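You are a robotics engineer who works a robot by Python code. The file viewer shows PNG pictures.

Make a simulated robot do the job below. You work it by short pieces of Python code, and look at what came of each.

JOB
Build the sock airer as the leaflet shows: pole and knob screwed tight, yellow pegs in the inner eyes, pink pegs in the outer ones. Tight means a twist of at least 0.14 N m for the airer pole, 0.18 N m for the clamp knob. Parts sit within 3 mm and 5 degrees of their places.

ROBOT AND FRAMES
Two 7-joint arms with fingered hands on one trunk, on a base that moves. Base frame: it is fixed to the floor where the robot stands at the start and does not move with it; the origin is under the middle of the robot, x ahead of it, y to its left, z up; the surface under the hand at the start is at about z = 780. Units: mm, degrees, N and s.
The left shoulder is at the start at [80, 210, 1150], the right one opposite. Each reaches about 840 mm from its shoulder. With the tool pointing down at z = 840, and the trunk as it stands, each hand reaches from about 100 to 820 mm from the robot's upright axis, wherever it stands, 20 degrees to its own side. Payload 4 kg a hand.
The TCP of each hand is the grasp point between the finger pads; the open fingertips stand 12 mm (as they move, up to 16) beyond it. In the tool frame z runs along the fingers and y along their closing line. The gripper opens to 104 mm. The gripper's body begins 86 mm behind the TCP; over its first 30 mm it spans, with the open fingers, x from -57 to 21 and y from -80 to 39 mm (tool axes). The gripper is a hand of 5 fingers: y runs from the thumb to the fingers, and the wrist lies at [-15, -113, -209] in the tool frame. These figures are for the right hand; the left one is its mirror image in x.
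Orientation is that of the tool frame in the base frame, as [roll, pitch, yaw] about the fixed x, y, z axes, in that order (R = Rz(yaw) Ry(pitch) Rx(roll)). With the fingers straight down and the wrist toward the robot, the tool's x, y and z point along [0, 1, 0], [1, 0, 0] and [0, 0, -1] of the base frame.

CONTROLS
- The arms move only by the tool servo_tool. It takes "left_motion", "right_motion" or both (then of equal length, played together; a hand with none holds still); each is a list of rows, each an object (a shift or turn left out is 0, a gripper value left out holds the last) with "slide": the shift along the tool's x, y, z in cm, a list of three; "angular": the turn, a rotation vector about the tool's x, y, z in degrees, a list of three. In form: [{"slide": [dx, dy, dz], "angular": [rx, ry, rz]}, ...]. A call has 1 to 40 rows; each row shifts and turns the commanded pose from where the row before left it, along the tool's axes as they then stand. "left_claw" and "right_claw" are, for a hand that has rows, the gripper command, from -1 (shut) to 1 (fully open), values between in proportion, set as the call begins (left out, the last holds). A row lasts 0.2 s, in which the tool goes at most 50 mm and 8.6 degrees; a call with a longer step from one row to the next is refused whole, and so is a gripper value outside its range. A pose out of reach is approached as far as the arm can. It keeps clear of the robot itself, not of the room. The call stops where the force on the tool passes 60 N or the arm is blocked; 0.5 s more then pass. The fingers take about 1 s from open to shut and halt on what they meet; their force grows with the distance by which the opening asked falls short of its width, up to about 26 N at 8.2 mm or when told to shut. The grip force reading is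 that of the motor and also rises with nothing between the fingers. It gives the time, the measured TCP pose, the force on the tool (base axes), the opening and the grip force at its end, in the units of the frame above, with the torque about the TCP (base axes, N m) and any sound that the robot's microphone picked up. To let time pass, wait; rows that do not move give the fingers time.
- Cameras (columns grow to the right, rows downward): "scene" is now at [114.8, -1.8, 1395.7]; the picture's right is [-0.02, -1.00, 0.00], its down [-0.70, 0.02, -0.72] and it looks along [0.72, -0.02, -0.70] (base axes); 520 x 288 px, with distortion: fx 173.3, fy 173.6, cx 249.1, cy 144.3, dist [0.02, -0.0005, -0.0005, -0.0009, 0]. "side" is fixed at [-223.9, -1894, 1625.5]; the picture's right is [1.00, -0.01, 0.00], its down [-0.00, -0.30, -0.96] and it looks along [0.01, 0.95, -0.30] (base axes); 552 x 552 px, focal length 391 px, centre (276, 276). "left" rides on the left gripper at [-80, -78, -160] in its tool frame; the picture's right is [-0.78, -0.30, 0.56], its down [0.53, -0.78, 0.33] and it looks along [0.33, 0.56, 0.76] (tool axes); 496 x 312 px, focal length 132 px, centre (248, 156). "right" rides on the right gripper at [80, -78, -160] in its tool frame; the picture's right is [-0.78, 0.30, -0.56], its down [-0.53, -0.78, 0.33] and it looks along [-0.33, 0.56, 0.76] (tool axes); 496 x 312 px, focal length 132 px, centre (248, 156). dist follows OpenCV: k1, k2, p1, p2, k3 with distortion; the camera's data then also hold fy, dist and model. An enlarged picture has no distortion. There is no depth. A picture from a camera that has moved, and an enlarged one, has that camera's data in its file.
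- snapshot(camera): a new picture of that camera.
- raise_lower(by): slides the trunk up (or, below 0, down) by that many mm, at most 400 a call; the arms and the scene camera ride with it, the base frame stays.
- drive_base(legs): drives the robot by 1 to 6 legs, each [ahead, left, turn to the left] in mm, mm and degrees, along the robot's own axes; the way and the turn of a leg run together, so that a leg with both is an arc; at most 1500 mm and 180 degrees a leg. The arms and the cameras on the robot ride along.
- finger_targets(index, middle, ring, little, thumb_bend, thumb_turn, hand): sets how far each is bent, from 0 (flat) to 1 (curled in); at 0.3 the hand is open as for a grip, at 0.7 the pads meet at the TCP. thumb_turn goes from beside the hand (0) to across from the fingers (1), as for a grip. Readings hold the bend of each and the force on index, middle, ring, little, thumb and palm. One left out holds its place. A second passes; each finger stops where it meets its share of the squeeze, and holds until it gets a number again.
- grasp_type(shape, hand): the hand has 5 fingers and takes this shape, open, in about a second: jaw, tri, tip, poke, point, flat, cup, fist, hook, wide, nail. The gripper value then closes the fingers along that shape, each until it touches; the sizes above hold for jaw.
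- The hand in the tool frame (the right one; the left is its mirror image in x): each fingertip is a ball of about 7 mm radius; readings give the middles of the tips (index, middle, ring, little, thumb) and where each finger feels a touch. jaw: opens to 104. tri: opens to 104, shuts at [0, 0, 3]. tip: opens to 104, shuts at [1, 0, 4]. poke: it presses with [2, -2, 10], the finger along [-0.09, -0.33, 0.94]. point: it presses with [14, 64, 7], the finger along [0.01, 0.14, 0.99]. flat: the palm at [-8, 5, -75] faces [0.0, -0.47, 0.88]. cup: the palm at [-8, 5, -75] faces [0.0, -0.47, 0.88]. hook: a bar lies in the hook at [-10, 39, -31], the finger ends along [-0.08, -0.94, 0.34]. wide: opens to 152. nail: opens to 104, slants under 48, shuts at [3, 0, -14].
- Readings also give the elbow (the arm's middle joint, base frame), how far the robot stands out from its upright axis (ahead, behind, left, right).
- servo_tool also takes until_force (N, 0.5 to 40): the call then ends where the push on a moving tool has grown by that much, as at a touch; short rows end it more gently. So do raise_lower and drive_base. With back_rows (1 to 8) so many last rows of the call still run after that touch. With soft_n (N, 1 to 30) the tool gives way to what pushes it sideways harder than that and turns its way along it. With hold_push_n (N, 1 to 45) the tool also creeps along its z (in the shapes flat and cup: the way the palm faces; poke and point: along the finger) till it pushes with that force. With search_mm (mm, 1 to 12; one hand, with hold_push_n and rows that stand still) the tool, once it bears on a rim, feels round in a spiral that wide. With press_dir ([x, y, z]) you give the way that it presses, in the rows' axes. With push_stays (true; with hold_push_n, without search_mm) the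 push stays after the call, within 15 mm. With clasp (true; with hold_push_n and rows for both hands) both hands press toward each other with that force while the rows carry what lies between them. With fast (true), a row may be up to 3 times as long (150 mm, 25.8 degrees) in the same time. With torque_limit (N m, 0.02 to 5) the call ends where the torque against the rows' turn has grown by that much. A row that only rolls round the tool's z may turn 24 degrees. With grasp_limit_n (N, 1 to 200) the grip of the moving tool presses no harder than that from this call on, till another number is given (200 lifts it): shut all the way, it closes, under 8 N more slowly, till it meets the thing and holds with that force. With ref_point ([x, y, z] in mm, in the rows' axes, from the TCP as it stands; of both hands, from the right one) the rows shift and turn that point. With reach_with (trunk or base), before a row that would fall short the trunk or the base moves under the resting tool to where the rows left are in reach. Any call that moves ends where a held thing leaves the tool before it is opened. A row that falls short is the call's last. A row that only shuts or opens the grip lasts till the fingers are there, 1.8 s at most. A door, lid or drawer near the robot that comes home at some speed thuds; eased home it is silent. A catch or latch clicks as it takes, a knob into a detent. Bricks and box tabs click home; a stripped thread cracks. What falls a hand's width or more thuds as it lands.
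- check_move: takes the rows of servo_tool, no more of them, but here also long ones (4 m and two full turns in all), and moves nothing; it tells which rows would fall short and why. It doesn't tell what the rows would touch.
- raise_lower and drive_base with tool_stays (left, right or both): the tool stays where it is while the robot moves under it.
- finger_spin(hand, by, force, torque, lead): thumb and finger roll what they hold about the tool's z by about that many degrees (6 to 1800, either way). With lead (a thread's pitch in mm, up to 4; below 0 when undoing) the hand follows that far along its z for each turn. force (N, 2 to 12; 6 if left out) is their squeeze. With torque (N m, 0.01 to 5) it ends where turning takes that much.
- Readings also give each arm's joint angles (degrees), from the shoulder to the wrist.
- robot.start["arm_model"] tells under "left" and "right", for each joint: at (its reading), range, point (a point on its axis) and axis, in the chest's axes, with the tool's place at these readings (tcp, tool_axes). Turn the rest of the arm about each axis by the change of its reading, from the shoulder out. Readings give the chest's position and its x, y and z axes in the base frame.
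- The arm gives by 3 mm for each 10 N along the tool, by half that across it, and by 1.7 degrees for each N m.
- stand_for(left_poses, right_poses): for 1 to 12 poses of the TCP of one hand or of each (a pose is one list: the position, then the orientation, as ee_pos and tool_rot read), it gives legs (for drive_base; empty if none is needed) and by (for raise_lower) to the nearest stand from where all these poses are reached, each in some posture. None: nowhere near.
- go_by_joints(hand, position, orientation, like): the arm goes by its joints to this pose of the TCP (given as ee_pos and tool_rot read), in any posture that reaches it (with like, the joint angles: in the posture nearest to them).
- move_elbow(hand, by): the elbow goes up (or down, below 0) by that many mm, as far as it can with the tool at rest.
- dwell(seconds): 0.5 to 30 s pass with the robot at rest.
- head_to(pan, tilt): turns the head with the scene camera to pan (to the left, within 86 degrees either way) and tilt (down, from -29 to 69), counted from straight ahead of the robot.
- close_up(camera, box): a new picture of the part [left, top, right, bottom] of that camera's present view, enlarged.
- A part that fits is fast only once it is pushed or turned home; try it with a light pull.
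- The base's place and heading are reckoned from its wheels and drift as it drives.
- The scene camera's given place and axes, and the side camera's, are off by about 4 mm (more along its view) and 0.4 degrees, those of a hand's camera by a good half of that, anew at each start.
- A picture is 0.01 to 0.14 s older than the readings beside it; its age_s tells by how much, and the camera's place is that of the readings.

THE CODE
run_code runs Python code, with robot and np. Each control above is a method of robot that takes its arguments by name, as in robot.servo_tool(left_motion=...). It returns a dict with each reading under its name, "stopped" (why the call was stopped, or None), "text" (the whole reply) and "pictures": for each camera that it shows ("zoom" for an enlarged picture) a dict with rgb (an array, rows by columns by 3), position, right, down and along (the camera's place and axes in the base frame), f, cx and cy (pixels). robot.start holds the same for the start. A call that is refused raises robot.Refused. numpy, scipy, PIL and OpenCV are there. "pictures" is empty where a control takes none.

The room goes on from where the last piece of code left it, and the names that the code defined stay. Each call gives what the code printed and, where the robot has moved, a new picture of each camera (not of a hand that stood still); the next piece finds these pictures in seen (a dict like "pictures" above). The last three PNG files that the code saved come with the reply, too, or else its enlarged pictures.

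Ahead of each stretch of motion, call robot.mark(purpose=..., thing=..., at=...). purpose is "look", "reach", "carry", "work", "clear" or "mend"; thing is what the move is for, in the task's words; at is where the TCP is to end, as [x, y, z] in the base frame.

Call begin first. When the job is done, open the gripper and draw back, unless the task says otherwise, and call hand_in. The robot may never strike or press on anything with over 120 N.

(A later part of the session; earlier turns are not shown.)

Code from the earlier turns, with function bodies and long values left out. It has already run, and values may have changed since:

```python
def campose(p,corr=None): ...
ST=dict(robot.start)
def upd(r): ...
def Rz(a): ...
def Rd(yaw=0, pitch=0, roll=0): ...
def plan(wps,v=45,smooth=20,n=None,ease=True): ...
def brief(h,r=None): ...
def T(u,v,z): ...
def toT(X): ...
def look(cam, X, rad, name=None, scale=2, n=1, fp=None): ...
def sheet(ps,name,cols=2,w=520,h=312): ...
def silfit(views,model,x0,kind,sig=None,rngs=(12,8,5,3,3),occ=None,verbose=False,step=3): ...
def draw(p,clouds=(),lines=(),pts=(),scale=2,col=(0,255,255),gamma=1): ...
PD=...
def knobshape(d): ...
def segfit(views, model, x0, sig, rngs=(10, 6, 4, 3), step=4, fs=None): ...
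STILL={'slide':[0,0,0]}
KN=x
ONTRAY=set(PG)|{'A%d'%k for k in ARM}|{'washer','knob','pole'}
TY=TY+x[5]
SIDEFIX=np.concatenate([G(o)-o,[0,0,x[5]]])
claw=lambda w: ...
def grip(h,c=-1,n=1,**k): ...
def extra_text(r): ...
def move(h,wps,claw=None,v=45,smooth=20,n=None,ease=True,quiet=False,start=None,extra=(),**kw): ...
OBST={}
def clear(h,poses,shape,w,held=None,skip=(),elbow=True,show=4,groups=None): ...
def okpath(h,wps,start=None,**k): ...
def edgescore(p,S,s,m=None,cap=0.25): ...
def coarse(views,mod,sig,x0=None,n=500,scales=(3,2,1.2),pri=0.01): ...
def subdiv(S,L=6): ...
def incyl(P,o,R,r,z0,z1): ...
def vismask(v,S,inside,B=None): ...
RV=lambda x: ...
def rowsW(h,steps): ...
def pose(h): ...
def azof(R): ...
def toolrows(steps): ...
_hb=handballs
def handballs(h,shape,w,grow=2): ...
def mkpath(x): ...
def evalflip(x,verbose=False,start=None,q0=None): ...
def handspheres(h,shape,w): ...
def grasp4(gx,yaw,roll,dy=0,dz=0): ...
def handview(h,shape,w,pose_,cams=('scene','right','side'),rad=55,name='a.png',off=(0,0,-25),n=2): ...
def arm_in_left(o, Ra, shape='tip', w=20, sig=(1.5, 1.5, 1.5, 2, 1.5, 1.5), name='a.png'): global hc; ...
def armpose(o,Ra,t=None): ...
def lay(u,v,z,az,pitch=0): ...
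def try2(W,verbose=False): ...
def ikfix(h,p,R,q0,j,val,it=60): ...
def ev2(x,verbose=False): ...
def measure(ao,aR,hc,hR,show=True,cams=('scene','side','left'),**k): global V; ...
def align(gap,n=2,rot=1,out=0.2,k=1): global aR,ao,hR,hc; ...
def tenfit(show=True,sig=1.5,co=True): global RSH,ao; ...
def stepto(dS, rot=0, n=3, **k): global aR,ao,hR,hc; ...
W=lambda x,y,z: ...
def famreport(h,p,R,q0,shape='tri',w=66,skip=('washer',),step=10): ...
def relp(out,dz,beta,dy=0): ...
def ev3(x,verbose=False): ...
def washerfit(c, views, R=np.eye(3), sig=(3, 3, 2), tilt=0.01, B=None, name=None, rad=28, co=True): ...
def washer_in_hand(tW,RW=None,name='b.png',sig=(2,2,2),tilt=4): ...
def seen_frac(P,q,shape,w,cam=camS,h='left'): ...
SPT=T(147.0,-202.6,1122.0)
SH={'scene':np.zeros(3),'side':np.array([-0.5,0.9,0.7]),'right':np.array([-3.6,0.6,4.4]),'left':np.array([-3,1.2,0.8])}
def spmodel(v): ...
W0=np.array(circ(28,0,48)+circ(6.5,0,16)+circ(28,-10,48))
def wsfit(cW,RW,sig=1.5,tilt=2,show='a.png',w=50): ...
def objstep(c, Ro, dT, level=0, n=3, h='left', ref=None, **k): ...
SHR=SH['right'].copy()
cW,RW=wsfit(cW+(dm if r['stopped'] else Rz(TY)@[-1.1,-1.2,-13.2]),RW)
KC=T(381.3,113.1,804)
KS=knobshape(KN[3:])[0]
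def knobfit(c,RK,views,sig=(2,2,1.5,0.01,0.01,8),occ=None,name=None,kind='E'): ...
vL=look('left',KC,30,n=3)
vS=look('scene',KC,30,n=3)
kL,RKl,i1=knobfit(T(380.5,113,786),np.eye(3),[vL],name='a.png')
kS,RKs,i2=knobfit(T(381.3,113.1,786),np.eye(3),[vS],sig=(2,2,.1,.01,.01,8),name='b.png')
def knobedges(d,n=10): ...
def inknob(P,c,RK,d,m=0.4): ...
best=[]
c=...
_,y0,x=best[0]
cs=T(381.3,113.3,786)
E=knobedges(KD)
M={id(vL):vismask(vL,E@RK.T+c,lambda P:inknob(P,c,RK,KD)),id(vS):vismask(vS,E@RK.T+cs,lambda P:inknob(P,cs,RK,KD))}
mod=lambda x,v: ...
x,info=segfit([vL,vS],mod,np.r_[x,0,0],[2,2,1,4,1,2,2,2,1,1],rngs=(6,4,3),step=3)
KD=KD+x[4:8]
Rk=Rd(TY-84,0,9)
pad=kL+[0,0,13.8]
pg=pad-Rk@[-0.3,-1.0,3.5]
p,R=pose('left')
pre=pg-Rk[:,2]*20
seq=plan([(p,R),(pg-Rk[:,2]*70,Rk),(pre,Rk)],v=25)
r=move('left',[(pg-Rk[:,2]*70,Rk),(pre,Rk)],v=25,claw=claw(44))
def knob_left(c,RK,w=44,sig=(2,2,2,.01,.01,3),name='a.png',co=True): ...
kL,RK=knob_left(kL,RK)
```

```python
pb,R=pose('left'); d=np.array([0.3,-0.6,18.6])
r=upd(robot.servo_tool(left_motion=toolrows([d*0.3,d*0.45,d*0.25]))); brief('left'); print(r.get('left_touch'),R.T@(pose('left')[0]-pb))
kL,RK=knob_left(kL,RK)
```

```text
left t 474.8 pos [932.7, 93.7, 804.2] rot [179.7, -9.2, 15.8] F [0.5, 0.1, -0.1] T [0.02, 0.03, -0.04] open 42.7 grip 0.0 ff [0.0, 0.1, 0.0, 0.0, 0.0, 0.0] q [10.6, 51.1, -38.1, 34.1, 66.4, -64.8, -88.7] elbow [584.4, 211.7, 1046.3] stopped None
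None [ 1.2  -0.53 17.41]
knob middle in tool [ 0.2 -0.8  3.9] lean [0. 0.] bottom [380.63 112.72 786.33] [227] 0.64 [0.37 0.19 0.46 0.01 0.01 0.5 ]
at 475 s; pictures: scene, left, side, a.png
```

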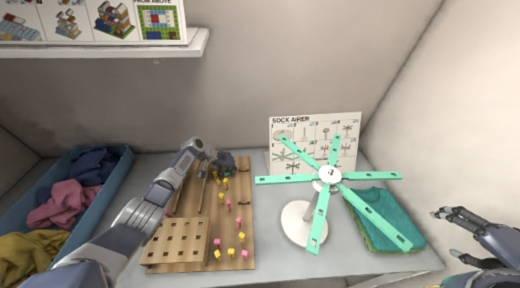

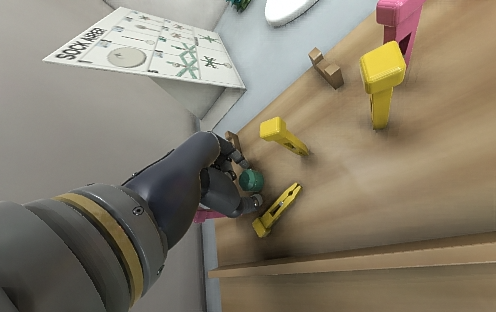

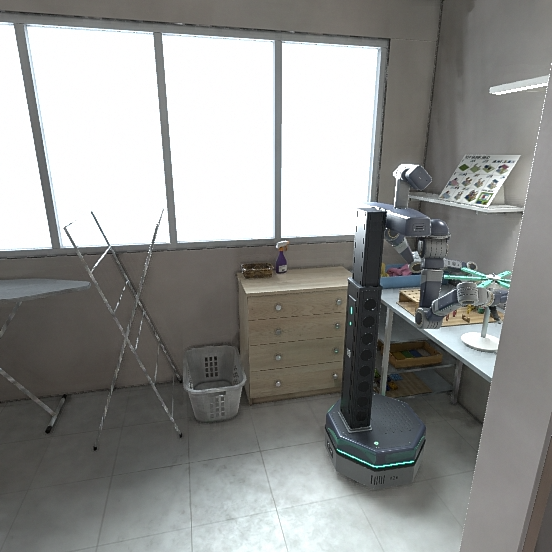

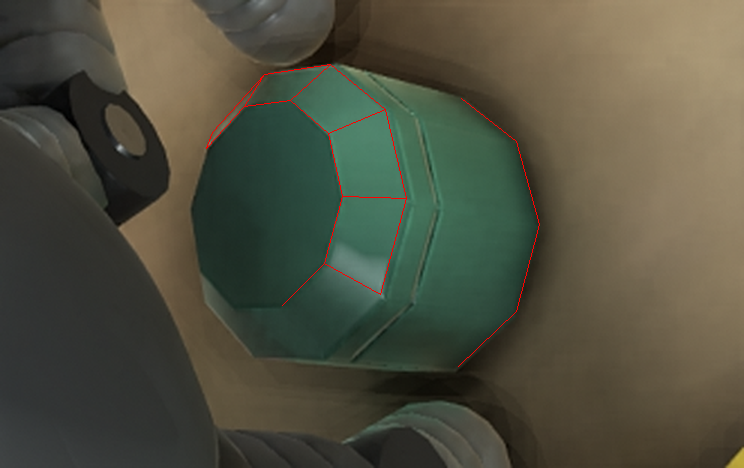

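```python
r=grip('left',-1,n=1,grasp_limit_n=12)
if ST['left_grasp_force']<8: r=grip('left',-1,n=2)
robot.mark(purpose='carry',thing='clamp knob onto the spindle',at=(SPT+[0,0,15]).tolist())
p,R=pose('left'); tK=(R.T@(kL-p),R.T@RK)
ONTRAY.discard('knob'); OBST.pop('knob',None)
r=move('left',[(p-R[:,2]*100,R)],v=28); print(r['left_fingertips'],r.get('left_touch'),r.get('heard'))
p,R=pose('left'); kL,RK=knob_left(p+R@tK[0],R@tK[1],w=26,sig=(1.5,1.5,1.5,3,3,6)); tK=(R.T@(kL-p),R.T@RK)
```

```text
left t 475.9 pos [934.4, 93.1, 804.6] rot [179.7, -9.2, 15.9] F [-0.7, -1.0, 0.2] T [0.01, -0.01, 0.06] open 28.7 grip 11.7 ff [7.3, 0.0, 0.0, 0.0, 7.4, 0.1] q [10.7, 51.1, -38.2, 34.3, 66.4, -64.9, -88.6] elbow [584.4, 211.7, 1046.3] stopped None
[[-0.4, 20.1, 3.6], [9.3, -4.2, -50.2], [24.8, -6.8, -57.5], [36.4, -7.2, -64.4], [-0.4, -21.1, 3.8]] [[-2.5, 16.1, 4.6], None, None, None, [-2.3, -16.1, 1.9]]
  > left joints allow a turn about the tool's z of: [20.0, -170.0]
5 rows; err [ 0.02  0.18 -1.21] [0. 0. 0.]
left t 477.3 pos [917.7, 88.5, 901.6] rot [179.7, -9.2, 15.9] F [-0.1, -0.4, -1.3] T [0.02, 0.03, 0.0] open 29.0 grip 5.3 ff [4.7, 0.0, 0.1, 0.0, 4.8, 0.1] q [16.6, 51.3, -38.9, 55.6, 61.8, -77.3, -73.2] elbow [576.8, 233.2, 1045.5] stopped None
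  > left joints allow a turn about the tool's z of: [50.0, -200.0]
[[-0.3, 19.4, 3.3], [9.0, -2.3, -58.9], [24.8, -6.4, -64.1], [36.7, -6.0, -70.6], [-0.5, -22.3, 3.0]] [[-1.3, 15.3, 2.8], None, None, None, [-2.0, -16.4, 1.2]] None
knob middle in tool [-5.04 -4.36 -5.53] lean [-2.72  1.37] bottom [357.97 114.37 892.3 ] [145] 0.48 [1.22 0.56 1.75 0.6  0.49 0.65]
at 477 s; pictures: scene, left, side, a.png
```

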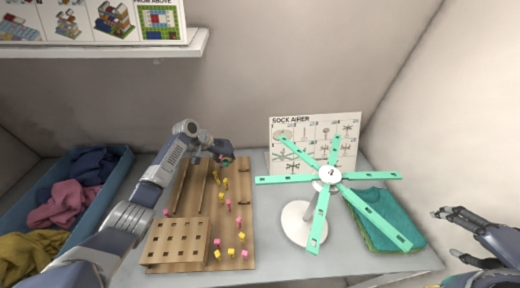

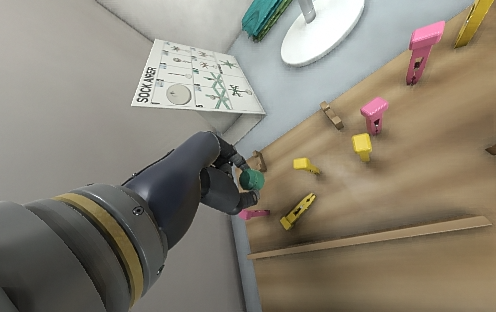

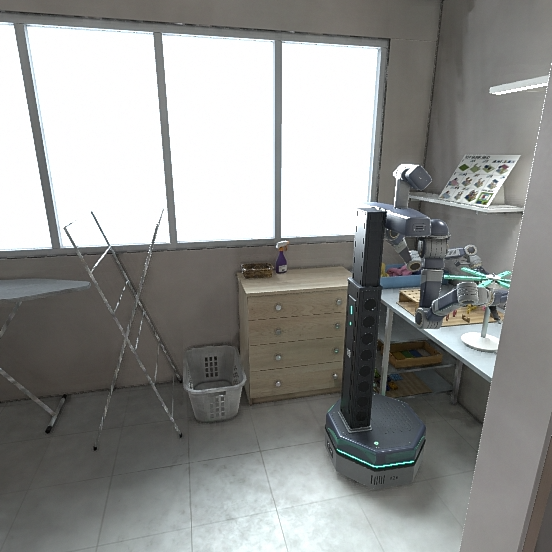

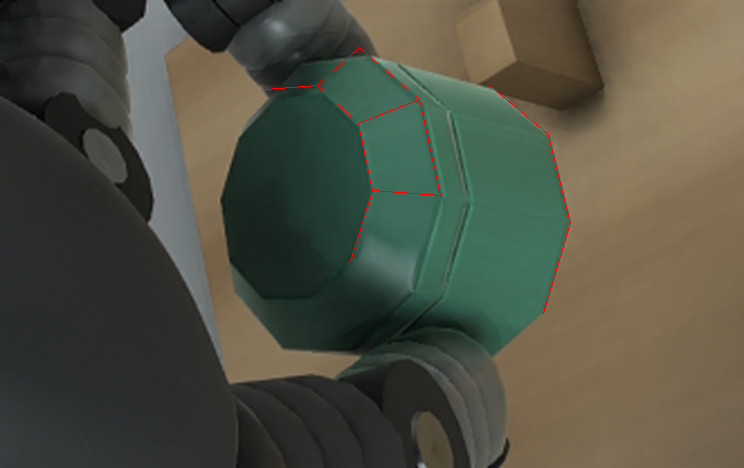

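```python
def knob_left(c,RK,w=44,sig=(2,2,2,.01,.01,3),name='a.png',co=True,grow=-3.5,cams=()):
    vs=[look('left',c+RK[:,2]*14,26,n=3)]+[look(k,c+RK[:,2]*14,30,n=3) for k in cams]; E=knobedges(KD); B=_hb('left','tip',w,grow); m=np.array([0,0,14.])
    M={id(v):vismask(v,E@RK.T+c,lambda P:inknob(P,c,RK,KD),B) for v in vs}
    mod=lambda x,v:((E[M[id(v)]]-m)@RV(x[3:6]).T+m)@RK.T+c+x[:3]+(x[6:9] if v is not vs[0] else 0)
    sg=list(sig)+[1.5]*3; x=np.zeros(9)
    if co: x[:6]=coarse(vs[:1],lambda y,v:mod(np.r_[y,0,0,0],v),sig,n=300,pri=0.02)
    if co and cams: x[6:]=coarse(vs[1:],lambda y,v:mod(np.r_[x[:6],y],v),[2,2,2],n=100)
    x,info=segfit(vs,mod,x,sg,rngs=(6,4,3),step=3)
    if name: sheet([draw(v,lines=mod(x,v),scale=1.5) for v in vs],name,2,720,450)
    R2=RK@RV(x[3:6]); c2=c+x[:3]+RK@m-R2@m; p,R=pose('left'); print('knob middle in tool',R.T@(c2+R2@m-p),'lean',np.degrees(Rz(-TY)@R2[:,2])[:2],'bottom',toT(c2),info['n'],info['med'],info['sd'][:6],x[6:]); return c2,R2
p,R=pose('left'); RK0=Rz(TY+15.3); c0=p+R@[-1.8,-1.3,3.5]-RK0[:,2]*14
kL,RK=knob_left(c0,RK0,w=28,sig=(1.2,1,1,3,3,6),cams=('scene',)); tK=(R.T@(kL-p),R.T@RK)
```

```text
knob middle in tool [-1.51 -0.51  3.5 ] lean [ 0.41 -0.05] bottom [362.51 111.37 883.95] [346, 188] 0.57 [0.2  0.1  0.24 0.22 0.21 0.39] [1.19 0.56 0.39]
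at 477 s; pictures: a.png
```

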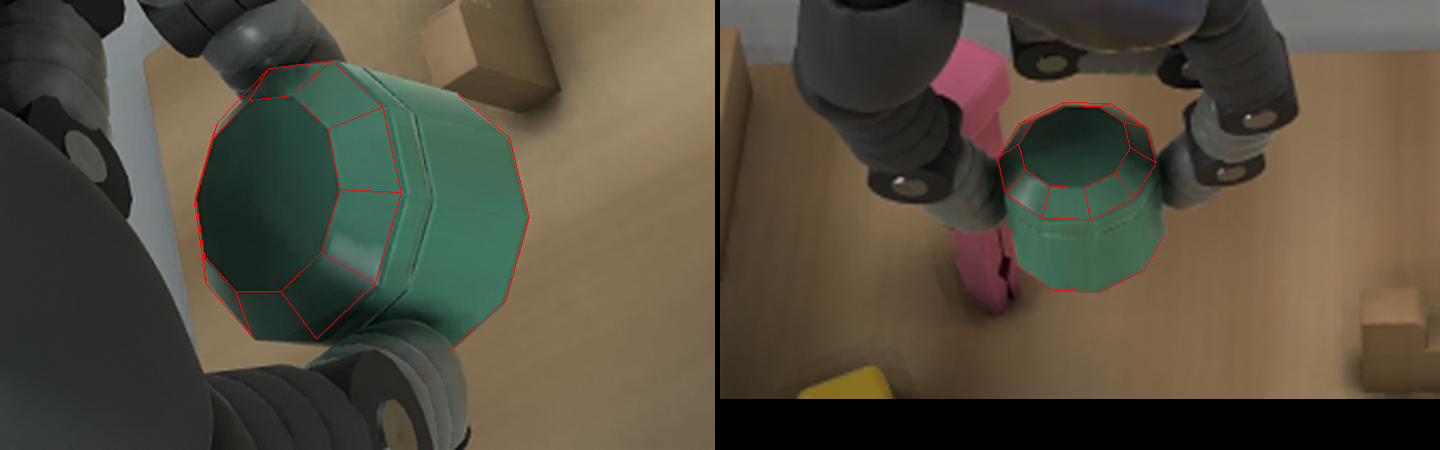

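```python
def knobpose(c,dyaw,t=None):
    t=t or tK; RKw=Rz(TY+azof(RK)+dyaw); Rh=RKw@t[1].T; return c-Rh@t[0],Rh
BL=np.array([-2.5,0.8,0.3])  # hand reckoning minus scene frame, near the spindle
pe,Re=knobpose(SPT+BL+[0,0,10],8); print(toT(pe),Rz(-TY)@Re)
wps=[(T(295,106,990),R),(T(215,70,1115),Re),(T(180,-80,1172),Re),(pe+[0,0,18],Re),(pe,Re)]
ps=plan([pose('left')]+wps,v=40,smooth=40); print(len(ps),clear('left',ps,'tip',30,held=KS@tK[1].T+tK[0],show=0)[:5],okpath('left',wps,v=40,smooth=40))
r=move('left',wps,v=40,smooth=40); assert not r['stopped']; print(r['left_fingertips'],r.get('left_touch'),r.get('heard'))
def ksfit(cK,RKk,sig=1.5,tilt=2,show='a.png',w=28,co=False,yaw=3):
    V={c:look(c,[cK+[0,0,20],SPT-[0,0,18]],32,n=3) for c in ('scene','right','side','left')}; V['side']['fix']=SIDEFIX
    B=_hb('left','tip',w,-2.5); B[:,:3]-=SH['left']; M={}; names=list(V); E=knobedges(KD); m_=np.array([0,0,14.])
    inside=lambda P:inknob(P,cK,RKk,KD)|incyl(P,cWs,np.eye(3),27.7,-9.9,-0.1)|incyl(P,SPT,np.eye(3),4.2,-40,-0.2)
    for c,v in V.items():
        S=np.vstack([spmodel(v)[:-16][6:]+SPT,W0@RWs.T+cWs]); Ek=np.vstack([E,subdiv([(Rz(36*i)@[KD[0],0,1],Rz(36*i)@[KD[0],0,KD[1]-1]) for i in range(10)],7)])
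        kk=vismask(v,Ek@RKk.T+cK,inside,B)
        o=RKk.T@(campose(v)[0]-cK); nrm=np.array([Rz(36*i+18)[:,0] for i in range(10)]); fr=nrm@o>KD[0]; sil=[i for i in range(10) if fr[i]!=fr[i-1]]
        kk[40:]&=np.isin(np.arange(len(Ek)-40)//3,sil)
        M[c]=(S[vismask(v,S,inside,B)],Ek[kk])
    def m(x,v):
        c=v['cam']; j=6+3*names.index(c); return np.vstack([M[c][0],((M[c][1]-m_)@RV(x[3:6]).T+m_)@RKk.T+cK+x[:3]])+SH[c]+x[j:j+3]
    sg=np.array([sig]*3+[tilt]*2+[yaw]+[.4]*3+[.7]*3+[.7]*3+[1.5]*3); x=np.zeros(18)
    if co:
        x[15:18]=coarse([V['left']],lambda y,v:m(np.r_[x[:15],y],v)[:len(M['left'][0])],[1.5,1.5,1],n=120)
        x[:6]=coarse(list(V.values()),lambda y,v:m(np.r_[y,x[6:]],v)[len(M[v['cam']][0]):],sg[:6],n=250)
    x,info=segfit(list(V.values()),m,x,sg,rngs=(8,5,3,3),step=3); print(info['n'],info['med'],'shifts',x[6:],'sd',info['sd'][:6])
    if show: sheet([draw(v,lines=m(x,v),scale=1.5) for v in V.values()],show,2,720,450)
    R2=RKk@RV(x[3:6]); c2=cK+x[:3]+RKk@m_-R2@m_; print('knob bottom - spindle tip (u,v,z)',Rz(-TY)@(c2-SPT),'lean deg',np.degrees(Rz(-TY)@R2[:,2])[:2],'az',round(azof(R2),1)); return c2,R2
cWs,RWs=cW.copy(),RW.copy(); cWs[2]-=0.2; SH['left']=BL.copy(); SH['scene']=np.array([0,-0.2,-0.5]); SH['side']=np.array([-0.37,0.86,-0.6]); SH['right']=SHR+[-2.4,-1.1,-1.1]
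p,R=pose('left'); cK,RKk=ksfit(p+R@tK[0]-BL,R@tK[1],sig=2,co=True)
```

```text
[ 145.67 -201.64 1150.01] [[ 0.96  0.24  0.16]
 [ 0.24 -0.97  0.03]
 [ 0.17  0.01 -0.99]]
17 [('pole', (14.9, 'held', 16)), ('placed', (35.4, 'held', 16)), ('Y5', (41.1, 'held', 1)), ('hub', (46.7, 'held', 16)), ('P5', (48.5, 'held', 0))] (True, 16, 'every row is in reach')
16 rows; err [ 3.18 -0.97 -0.59] [0.27 0.12 0.13]
left t 481.0 pos [759.1, -257.4, 1150.2] rot [179.9, -9.6, 24.0] F [0.2, -0.3, 0.6] T [0.02, -0.02, 0.03] open 28.1 grip 5.7 ff [4.8, 0.1, 0.0, 0.1, 4.7, 0.1] q [-21.1, 79.2, -50.0, 79.3, 52.4, -90.5, 5.2] elbow [668.1, 78.3, 1175.2] stopped None
  > left joints allow a turn about the tool's z of: [90.0, -100.0]
[[-0.3, 19.4, 3.3], [9.6, -3.2, -58.9], [25.3, -5.2, -64.7], [36.7, -6.0, -70.6], [-0.5, -22.3, 3.0]] [[-1.0, 14.9, 3.6], None, None, None, [-1.4, -15.8, 2.8]] None
[226, 358, 307, 415] 0.72 shifts [ 0.11  0.05 -0.11  0.16  0.14 -0.59  9.06 14.64 -5.16  0.8  -0.91 -1.45] sd [0.11 0.08 0.1  0.21 0.21 0.5 ]
knob bottom - spindle tip (u,v,z) [ 2.11 -0.94 11.05] lean deg [-0.75 -0.57] az 20.8
at 481 s; pictures: scene, left, side, a.png
```

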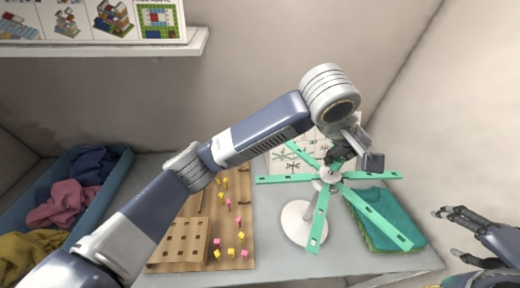

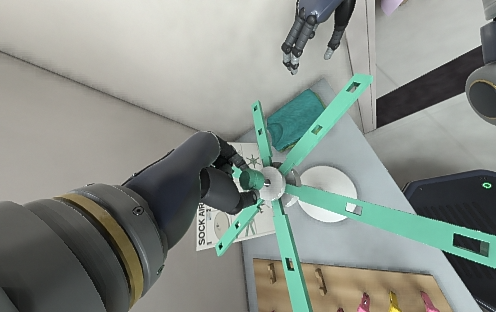

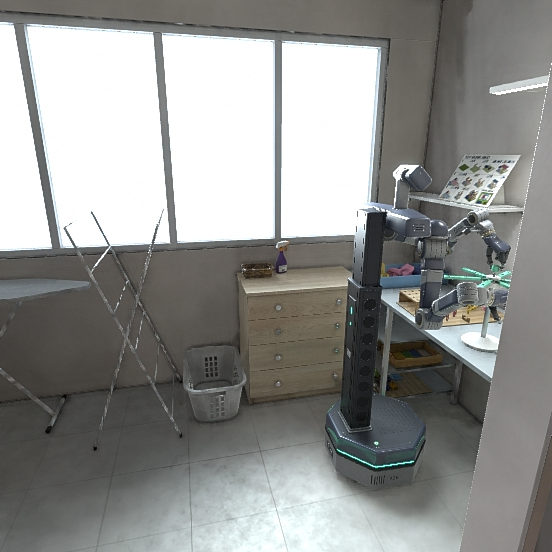

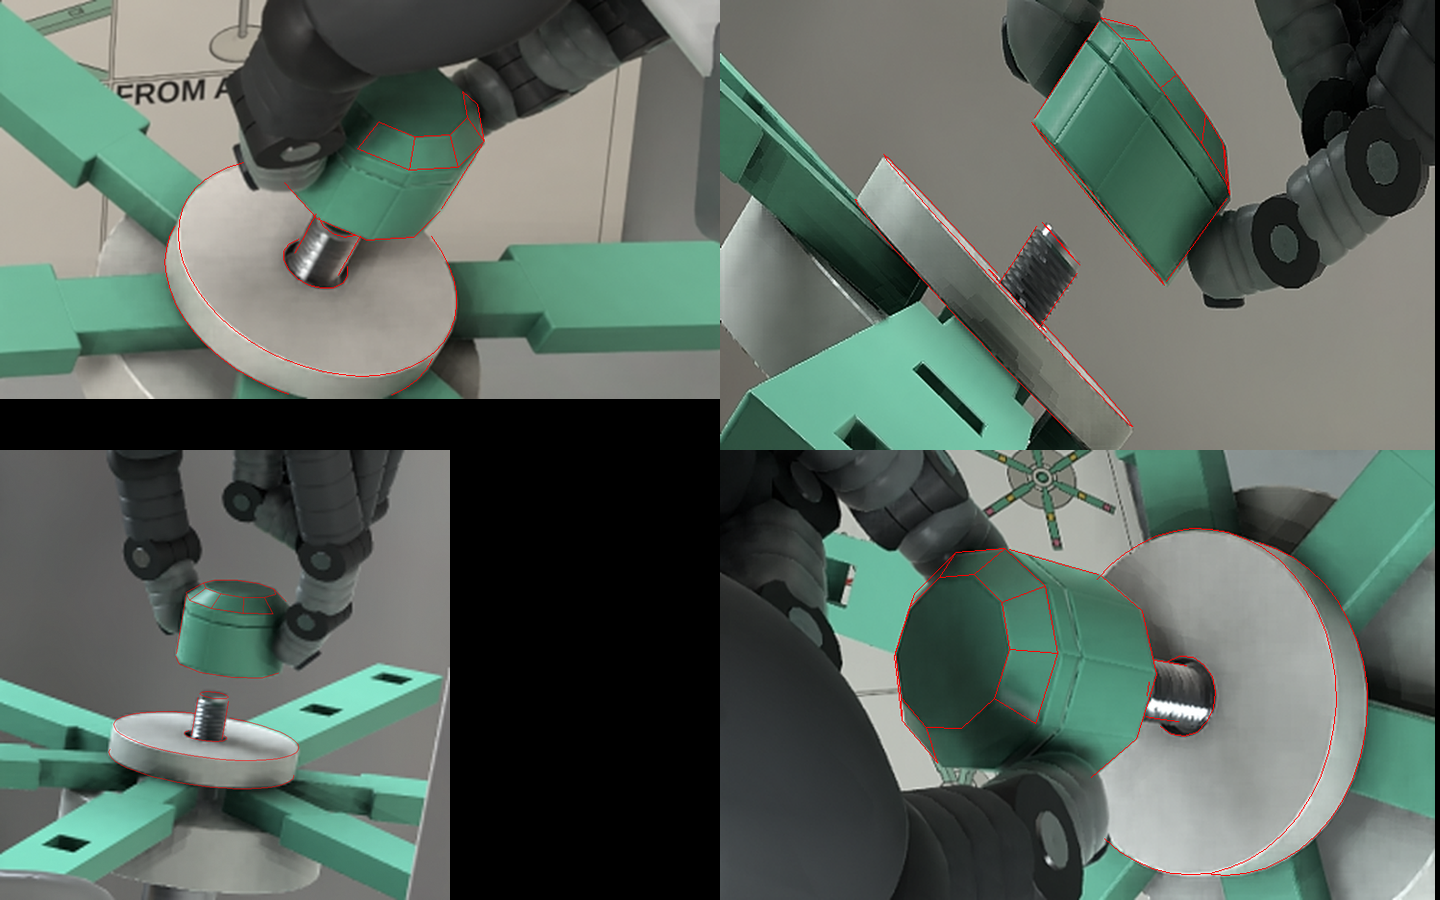

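```python
SH['left']=BL+[0.8,-0.9,-1.4]
cK,RKk,r=objstep(cK,RKk,[-1.9,0.8,-8.8],level=0.9,n=3,until_force=2.5)
cK,RKk=ksfit(cK,RKk,sig=1.5,co=True,tilt=1)
```

```text
left t 482.5 pos [756.3, -255.7, 1140.9] rot [179.3, -8.8, 24.0] F [-0.1, 0.9, -0.4] T [-0.01, 0.02, 0.0] open 28.1 grip 5.2 ff [4.6, 0.0, 0.1, 0.0, 4.8, 0.1] q [-20.3, 77.2, -50.1, 81.2, 51.9, -89.8, 5.9] elbow [664.7, 83.3, 1166.7] stopped None
  > left joints allow a turn about the tool's z of: [90.0, -100.0]
[[-1.2, 15.2, 2.9], None, None, None, [-2.0, -15.8, 2.6]]
hand moved [-3.06  2.16 -8.24] asked [-1.69  0.96 -8.82]
[228, 364, 293, 445] 0.73 shifts [ 0.    0.04 -0.02  0.08  0.05 -0.65  0.08  0.2  -0.73  0.58  0.04  1.31] sd [0.09 0.08 0.08 0.24 0.18 0.4 ]
knob bottom - spindle tip (u,v,z) [-1.4   0.83  1.56] lean deg [-0.15  1.67] az 21.3
at 483 s; pictures: scene, left, side, a.png
```

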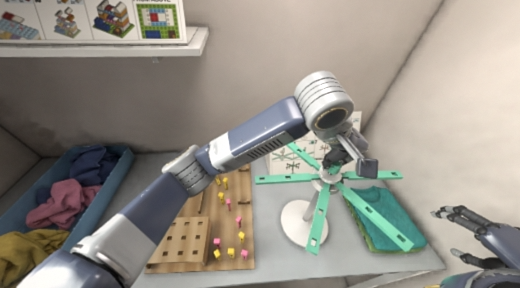

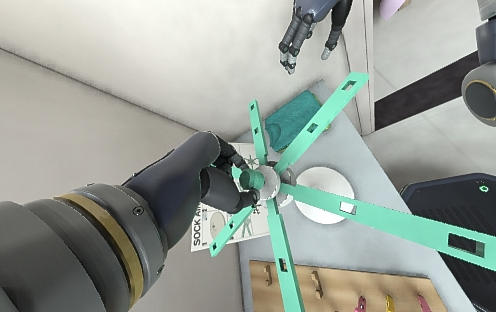

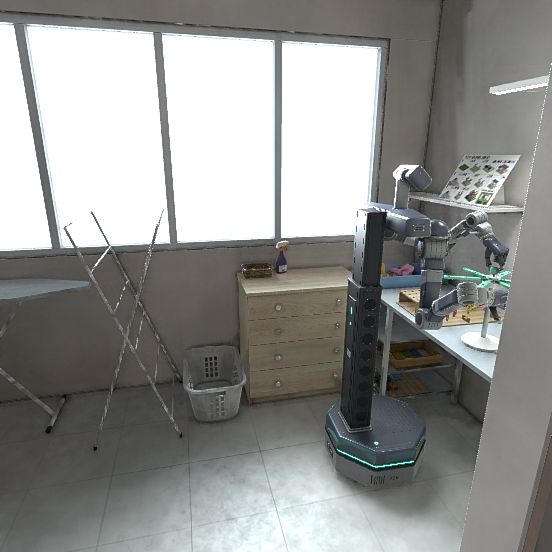

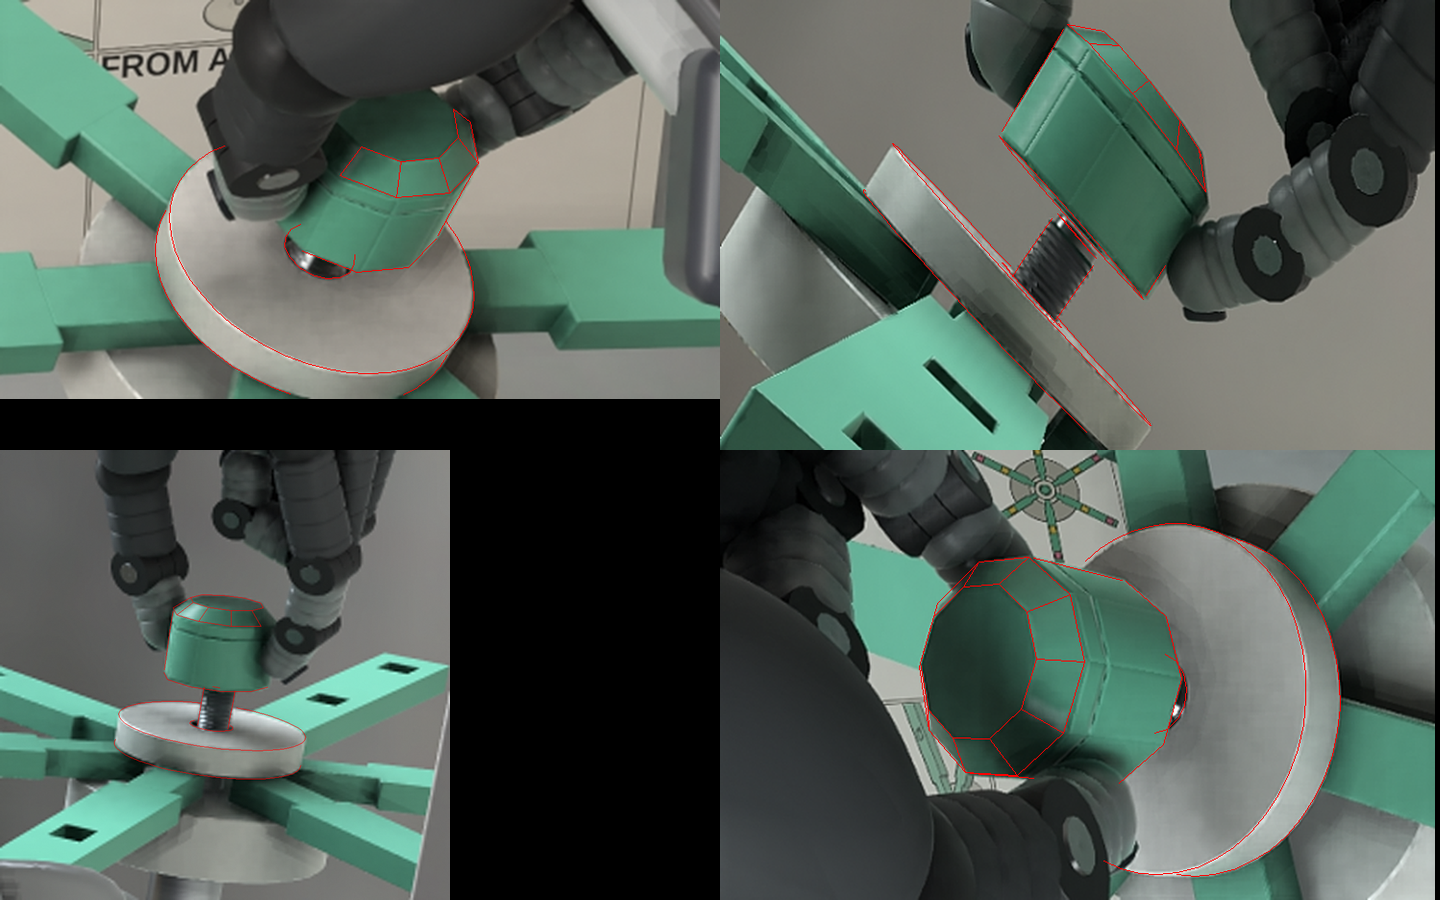

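```python
cK,RKk,r=objstep(cK,RKk,[0.8,-0.45,-0.6],level=0.3,n=2,until_force=2.5)
cK,RKk=ksfit(cK,RKk,sig=1.2,co=True,tilt=1)
```

```text
left t 483.4 pos [757.0, -253.9, 1140.9] rot [179.9, -8.9, 24.0] F [1.0, -0.3, -0.2] T [0.01, 0.02, 0.05] open 28.2 grip 5.3 ff [4.2, 0.1, 0.0, 0.0, 4.3, 0.0] q [-20.5, 77.5, -50.2, 80.6, 52.1, -90.2, 5.6] elbow [670.3, 80.8, 1167.1] stopped None
  > left joints allow a turn about the tool's z of: [90.0, -100.0]
[[-1.3, 16.6, 4.2], None, None, None, [-1.0, -15.8, 2.8]]
hand moved [-0.19  0.83 -1.24] asked [ 0.81 -0.61 -0.6 ]
[233, 375, 283, 436] 0.61 shifts [ 0.    0.03 -0.1   0.06  0.09 -0.74  6.85 11.19 -4.07 -0.48  0.52 -0.14] sd [0.1  0.08 0.08 0.2  0.15 0.45]
knob bottom - spindle tip (u,v,z) [0.13 1.73 1.82] lean deg [-0.1  -1.63] az 19.9
at 483 s; pictures: scene, side, a.png
```

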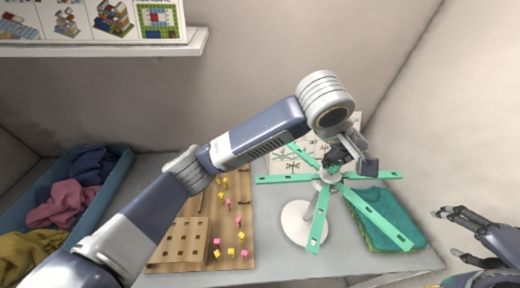

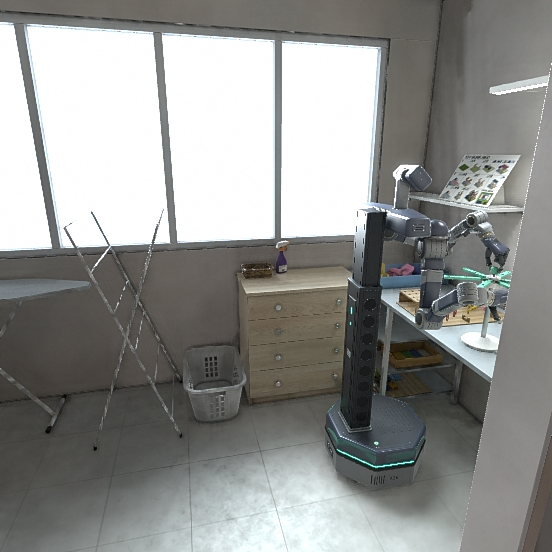

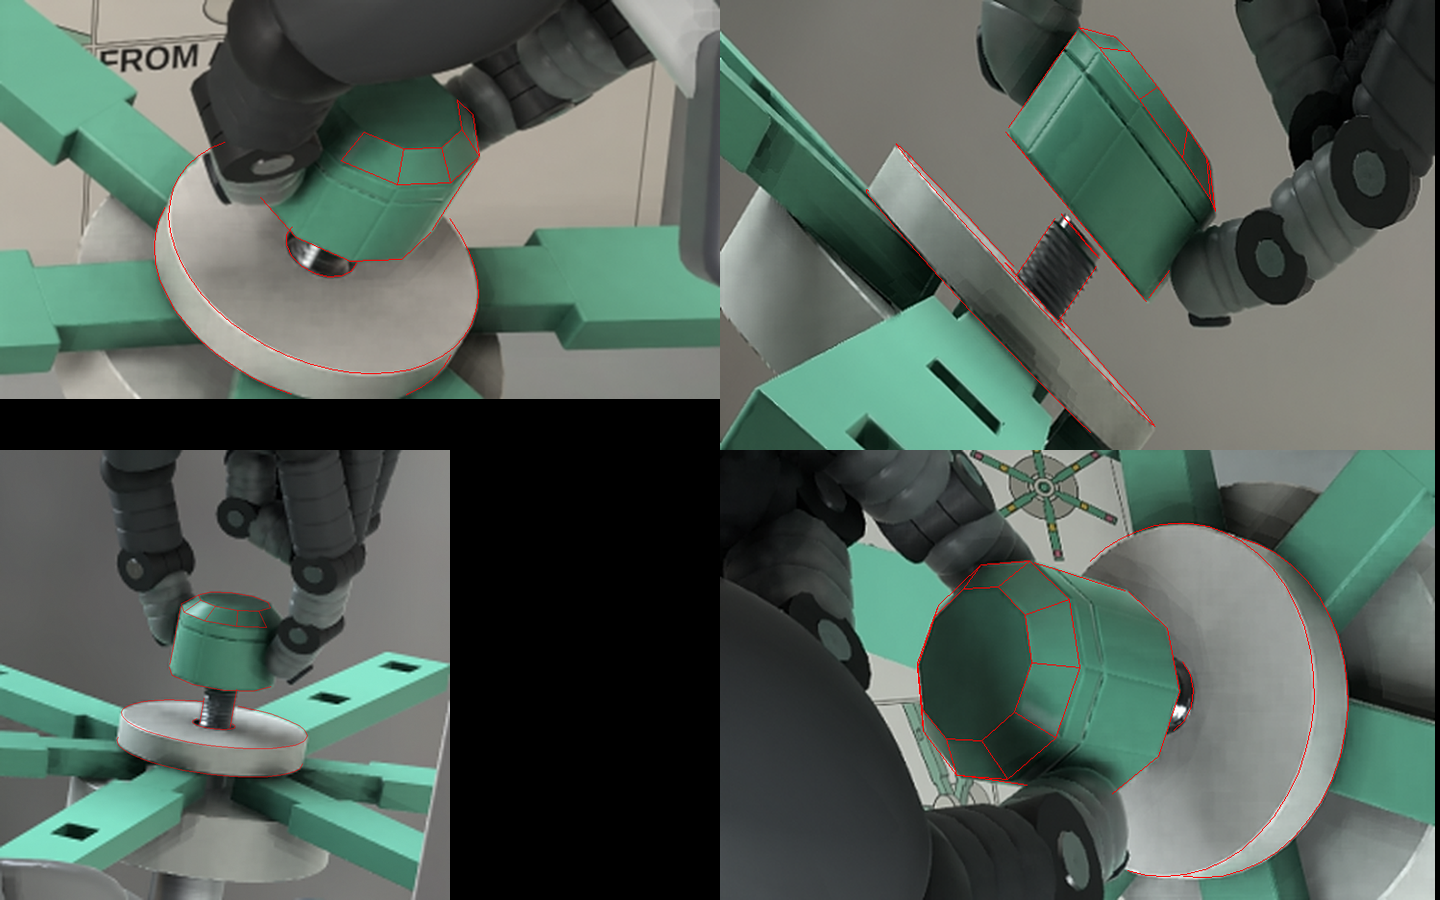

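```python
pb=pose('left')[0]
r=upd(robot.servo_tool(left_motion=rowsW('left',[(0,-0.7,-0.2),(0,-0.45,-0.4),(0,0,-0.8),(0,0,-0.8),(0,0,-0.8),(0,0,-0.8),(0,0,-0.8),(0,0,-0.8),(0,0,-0.8)]),until_force=2)); brief('left'); print(r.get('left_touch'),r.get('heard')); dm=pose('left')[0]-pb; print(Rz(-TY)@dm)
cK,RKk=ksfit(cK+dm,RKk,sig=1.5,co=True,tilt=2)
```

```text
left t 485.5 pos [757.6, -256.7, 1134.7] rot [179.9, -8.9, 24.0] F [-0.3, 0.1, -0.6] T [0.01, 0.01, 0.02] open 27.8 grip 4.9 ff [4.1, 0.1, 0.0, 0.1, 4.4, 0.0] q [-20.5, 76.8, -50.5, 80.6, 51.6, -89.5, 5.5] elbow [668.9, 81.9, 1163.5] stopped None
[[-0.7, 15.4, 4.4], None, None, None, [-1.6, -15.6, 2.1]] None
[ 1.82 -2.35 -4.3 ]
[220, 372, 284, 433] 0.61 shifts [-0.04 -0.03 -0.15 -0.08 -0.28 -0.79  0.03  0.01 -0.56  0.68 -0.22  1.88] sd [0.09 0.08 0.06 0.19 0.16 0.41]
knob bottom - spindle tip (u,v,z) [-0.29 -0.12 -4.33] lean deg [ 0.37 -0.67] az 21.0
at 486 s; pictures: scene, left, side, a.png
```

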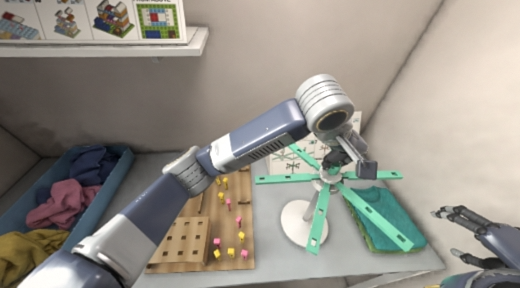

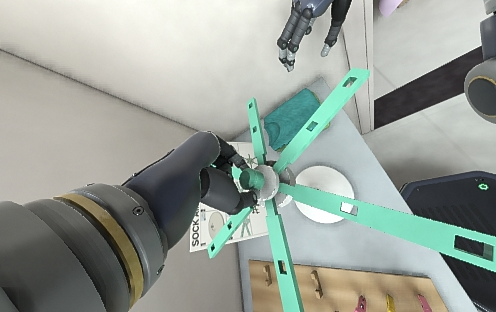

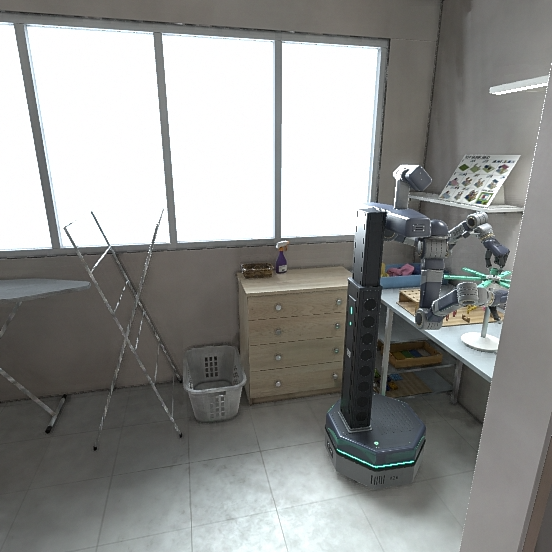

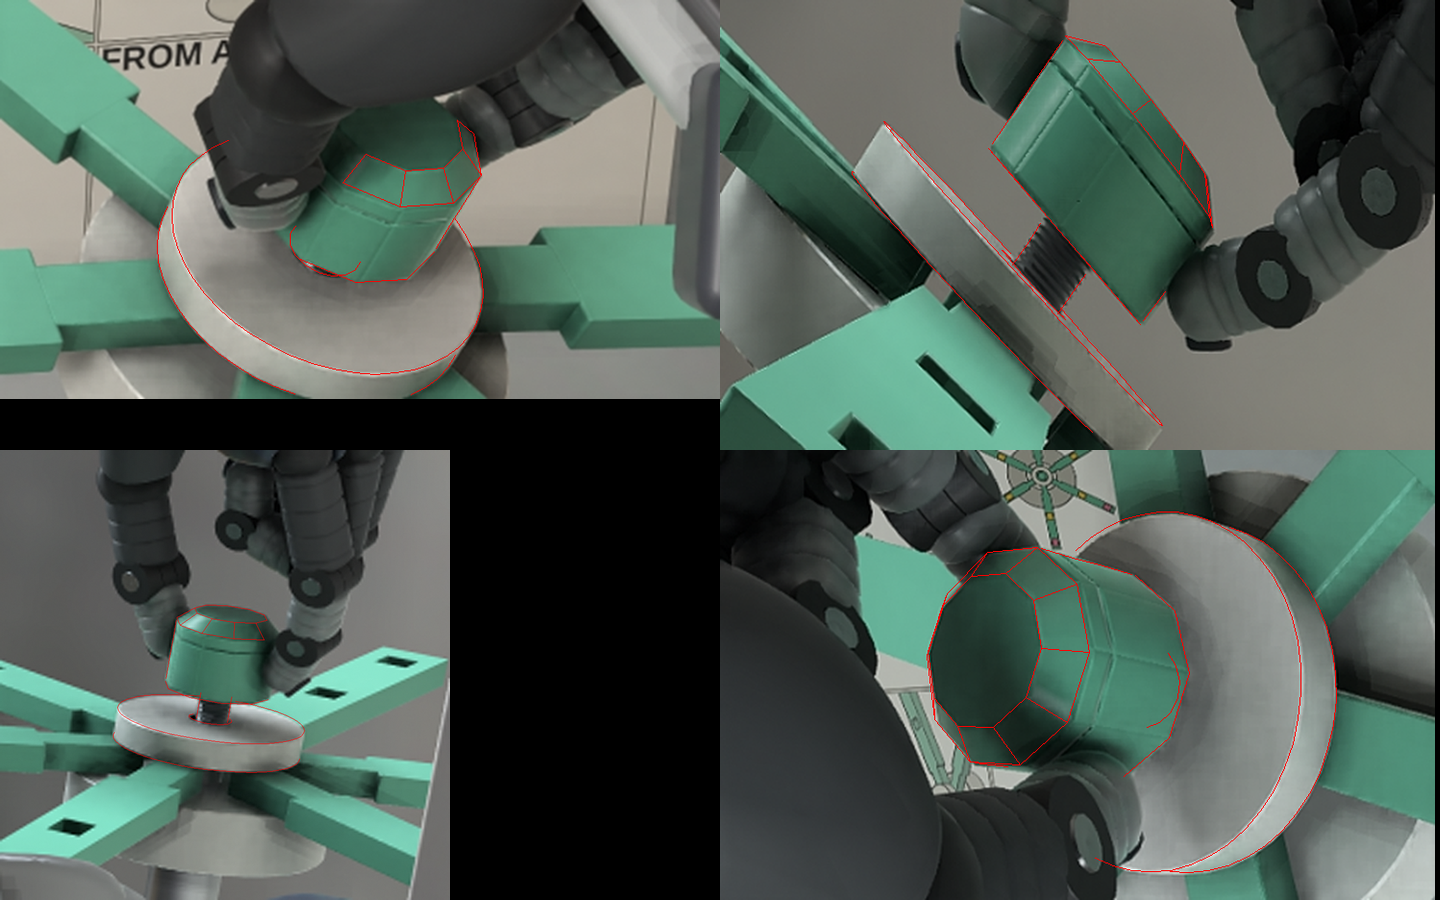

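```python
pb=pose('left')[0]
r=upd(robot.servo_tool(left_motion=rowsW('left',[(0.1,0,-1)]+[(0,0,-1)]*7),until_force=2)); brief('left'); print(r.get('left_touch'),r.get('heard')); dm=pose('left')[0]-pb; print(Rz(-TY)@dm)
cK,RKk=ksfit(cK+[0,0,dm[2]],RKk,sig=1.5,co=True,tilt=2)
```

```text
left t 487.8 pos [756.7, -257.0, 1130.0] rot [179.9, -8.9, 24.0] F [0.0, -0.6, 0.0] T [0.0, -0.02, 0.0] open 25.5 grip 7.1 ff [6.3, 0.1, 0.1, 0.0, 6.4, 0.0] q [-20.3, 76.1, -50.7, 80.9, 51.1, -89.2, 5.5] elbow [667.9, 82.7, 1162.7] stopped stopped in row 8 (left hand): the force on the tool changed by as much as was asked; the commanded pose now lies on the row's line, as far along as the tool got
[[-2.8, 14.8, 3.9], None, None, None, [-0.9, -15.8, 2.6]] None
[-1.15  0.4  -6.7 ]
[253, 373, 266, 440] 0.64 shifts [-0.11 -0.07 -0.42 -0.25 -0.18 -0.91 -0.08  0.25 -0.77 -0.83  0.11 -0.41] sd [0.1  0.08 0.07 0.21 0.18 0.38]
knob bottom - spindle tip (u,v,z) [-0.2   0.04 -9.43] lean deg [0.18 0.37] az 19.4
at 488 s; pictures: scene, left, side, a.png
```

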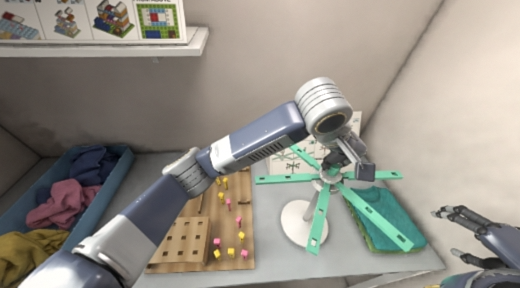

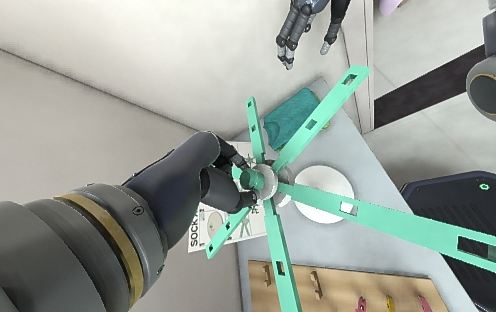

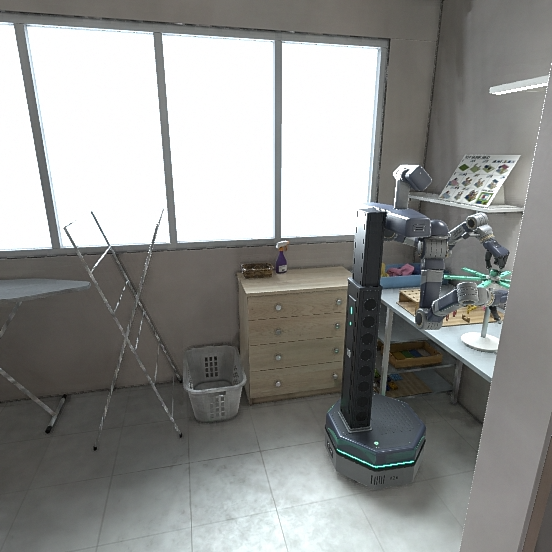

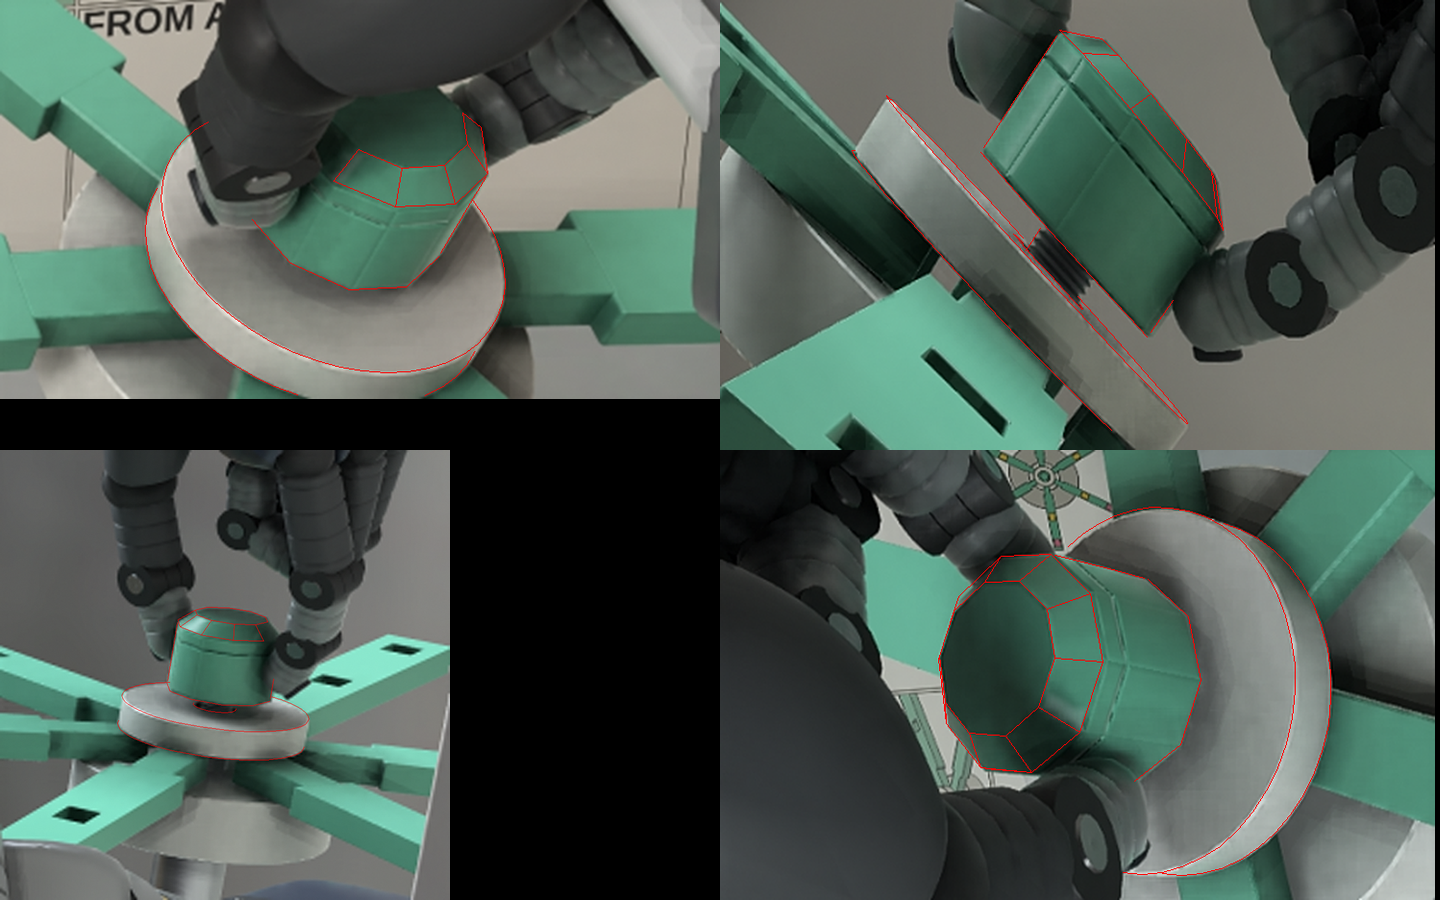

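```python
p,R=pose('left'); ax=p+R@(tK[0]+tK[1]@[0,0,14]); print(R.T@(ax-p), R.T@(cK+[0,0,14]+SH['left']+[-0.8,0.1,-0.4]-p))
zt=R.T@[0,0,-1.]; ref=np.array([-1.5,-0.7,3.3])
robot.mark(purpose='work',thing='clamp knob: screw on',at=p.tolist())
rows=[STILL]*2+[{'slide':[0,0,0],'angular':(zt*a).tolist()} for a in (3,6,7.5,7.5,7.5,7.5,7.5,7.5,6,3)]
t=robot.check_move(left_motion=rows)['text']; print(t)
az0=azof(RKk)
r=upd(robot.servo_tool(left_motion=rows,hold_push_n=3,press_dir=zt.tolist(),ref_point=ref.tolist())); brief('left'); extra_text(r); print(r.get('left_touch'),r.get('heard')); print(Rz(-TY)@(pose('left')[0]-p))
cK,RKk=ksfit(cK-[0,0,0.3],Rz(-63)@RKk,sig=0.7,co=True,tilt=1,yaw=5)
```

```text
[-1.51 -0.51  3.5 ] [-2.26 -0.4   3.56]
every row is in reach
left fingertips at the last pose, as now bent (base frame): [[744.0, -272.0, 1125.0], [759.0, -255.0, 1189.0], [772.0, -262.0, 1198.0], [781.0, -269.0, 1204.0], [771.0, -241.0, 1126.0]]
left t 490.9 pos [757.5, -259.1, 1129.8] rot [179.8, -8.9, -39.0] F [0.8, -1.3, 2.5] T [-0.01, -0.04, 0.07] open 26.0 grip 12.1 ff [11.8, 0.1, 0.0, 0.1, 11.2, 0.0] q [-25.3, 81.0, -42.0, 51.0, 83.2, -98.4, -68.8] elbow [665.0, 54.8, 1183.5] stopped None
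  > left joints allow a turn about the tool's z of: [40.0, -180.0]
[[-0.7, 16.3, 4.5], None, None, None, [-0.9, -14.3, 2.4]] None
[ 0.08 -2.18 -0.76]
[386, 321, 229, 452] 0.66 shifts [-0.07  0.14 -0.29  1.3   1.17 -0.83  0.06  0.51 -0.63  0.14 -0.91  0.48] sd [0.08 0.09 0.07 0.19 0.15 0.37]
knob bottom - spindle tip (u,v,z) [-0.27  0.37 -9.77] lean deg [0.35 0.1 ] az -40.9
at 491 s; pictures: scene, left, side, a.png
```

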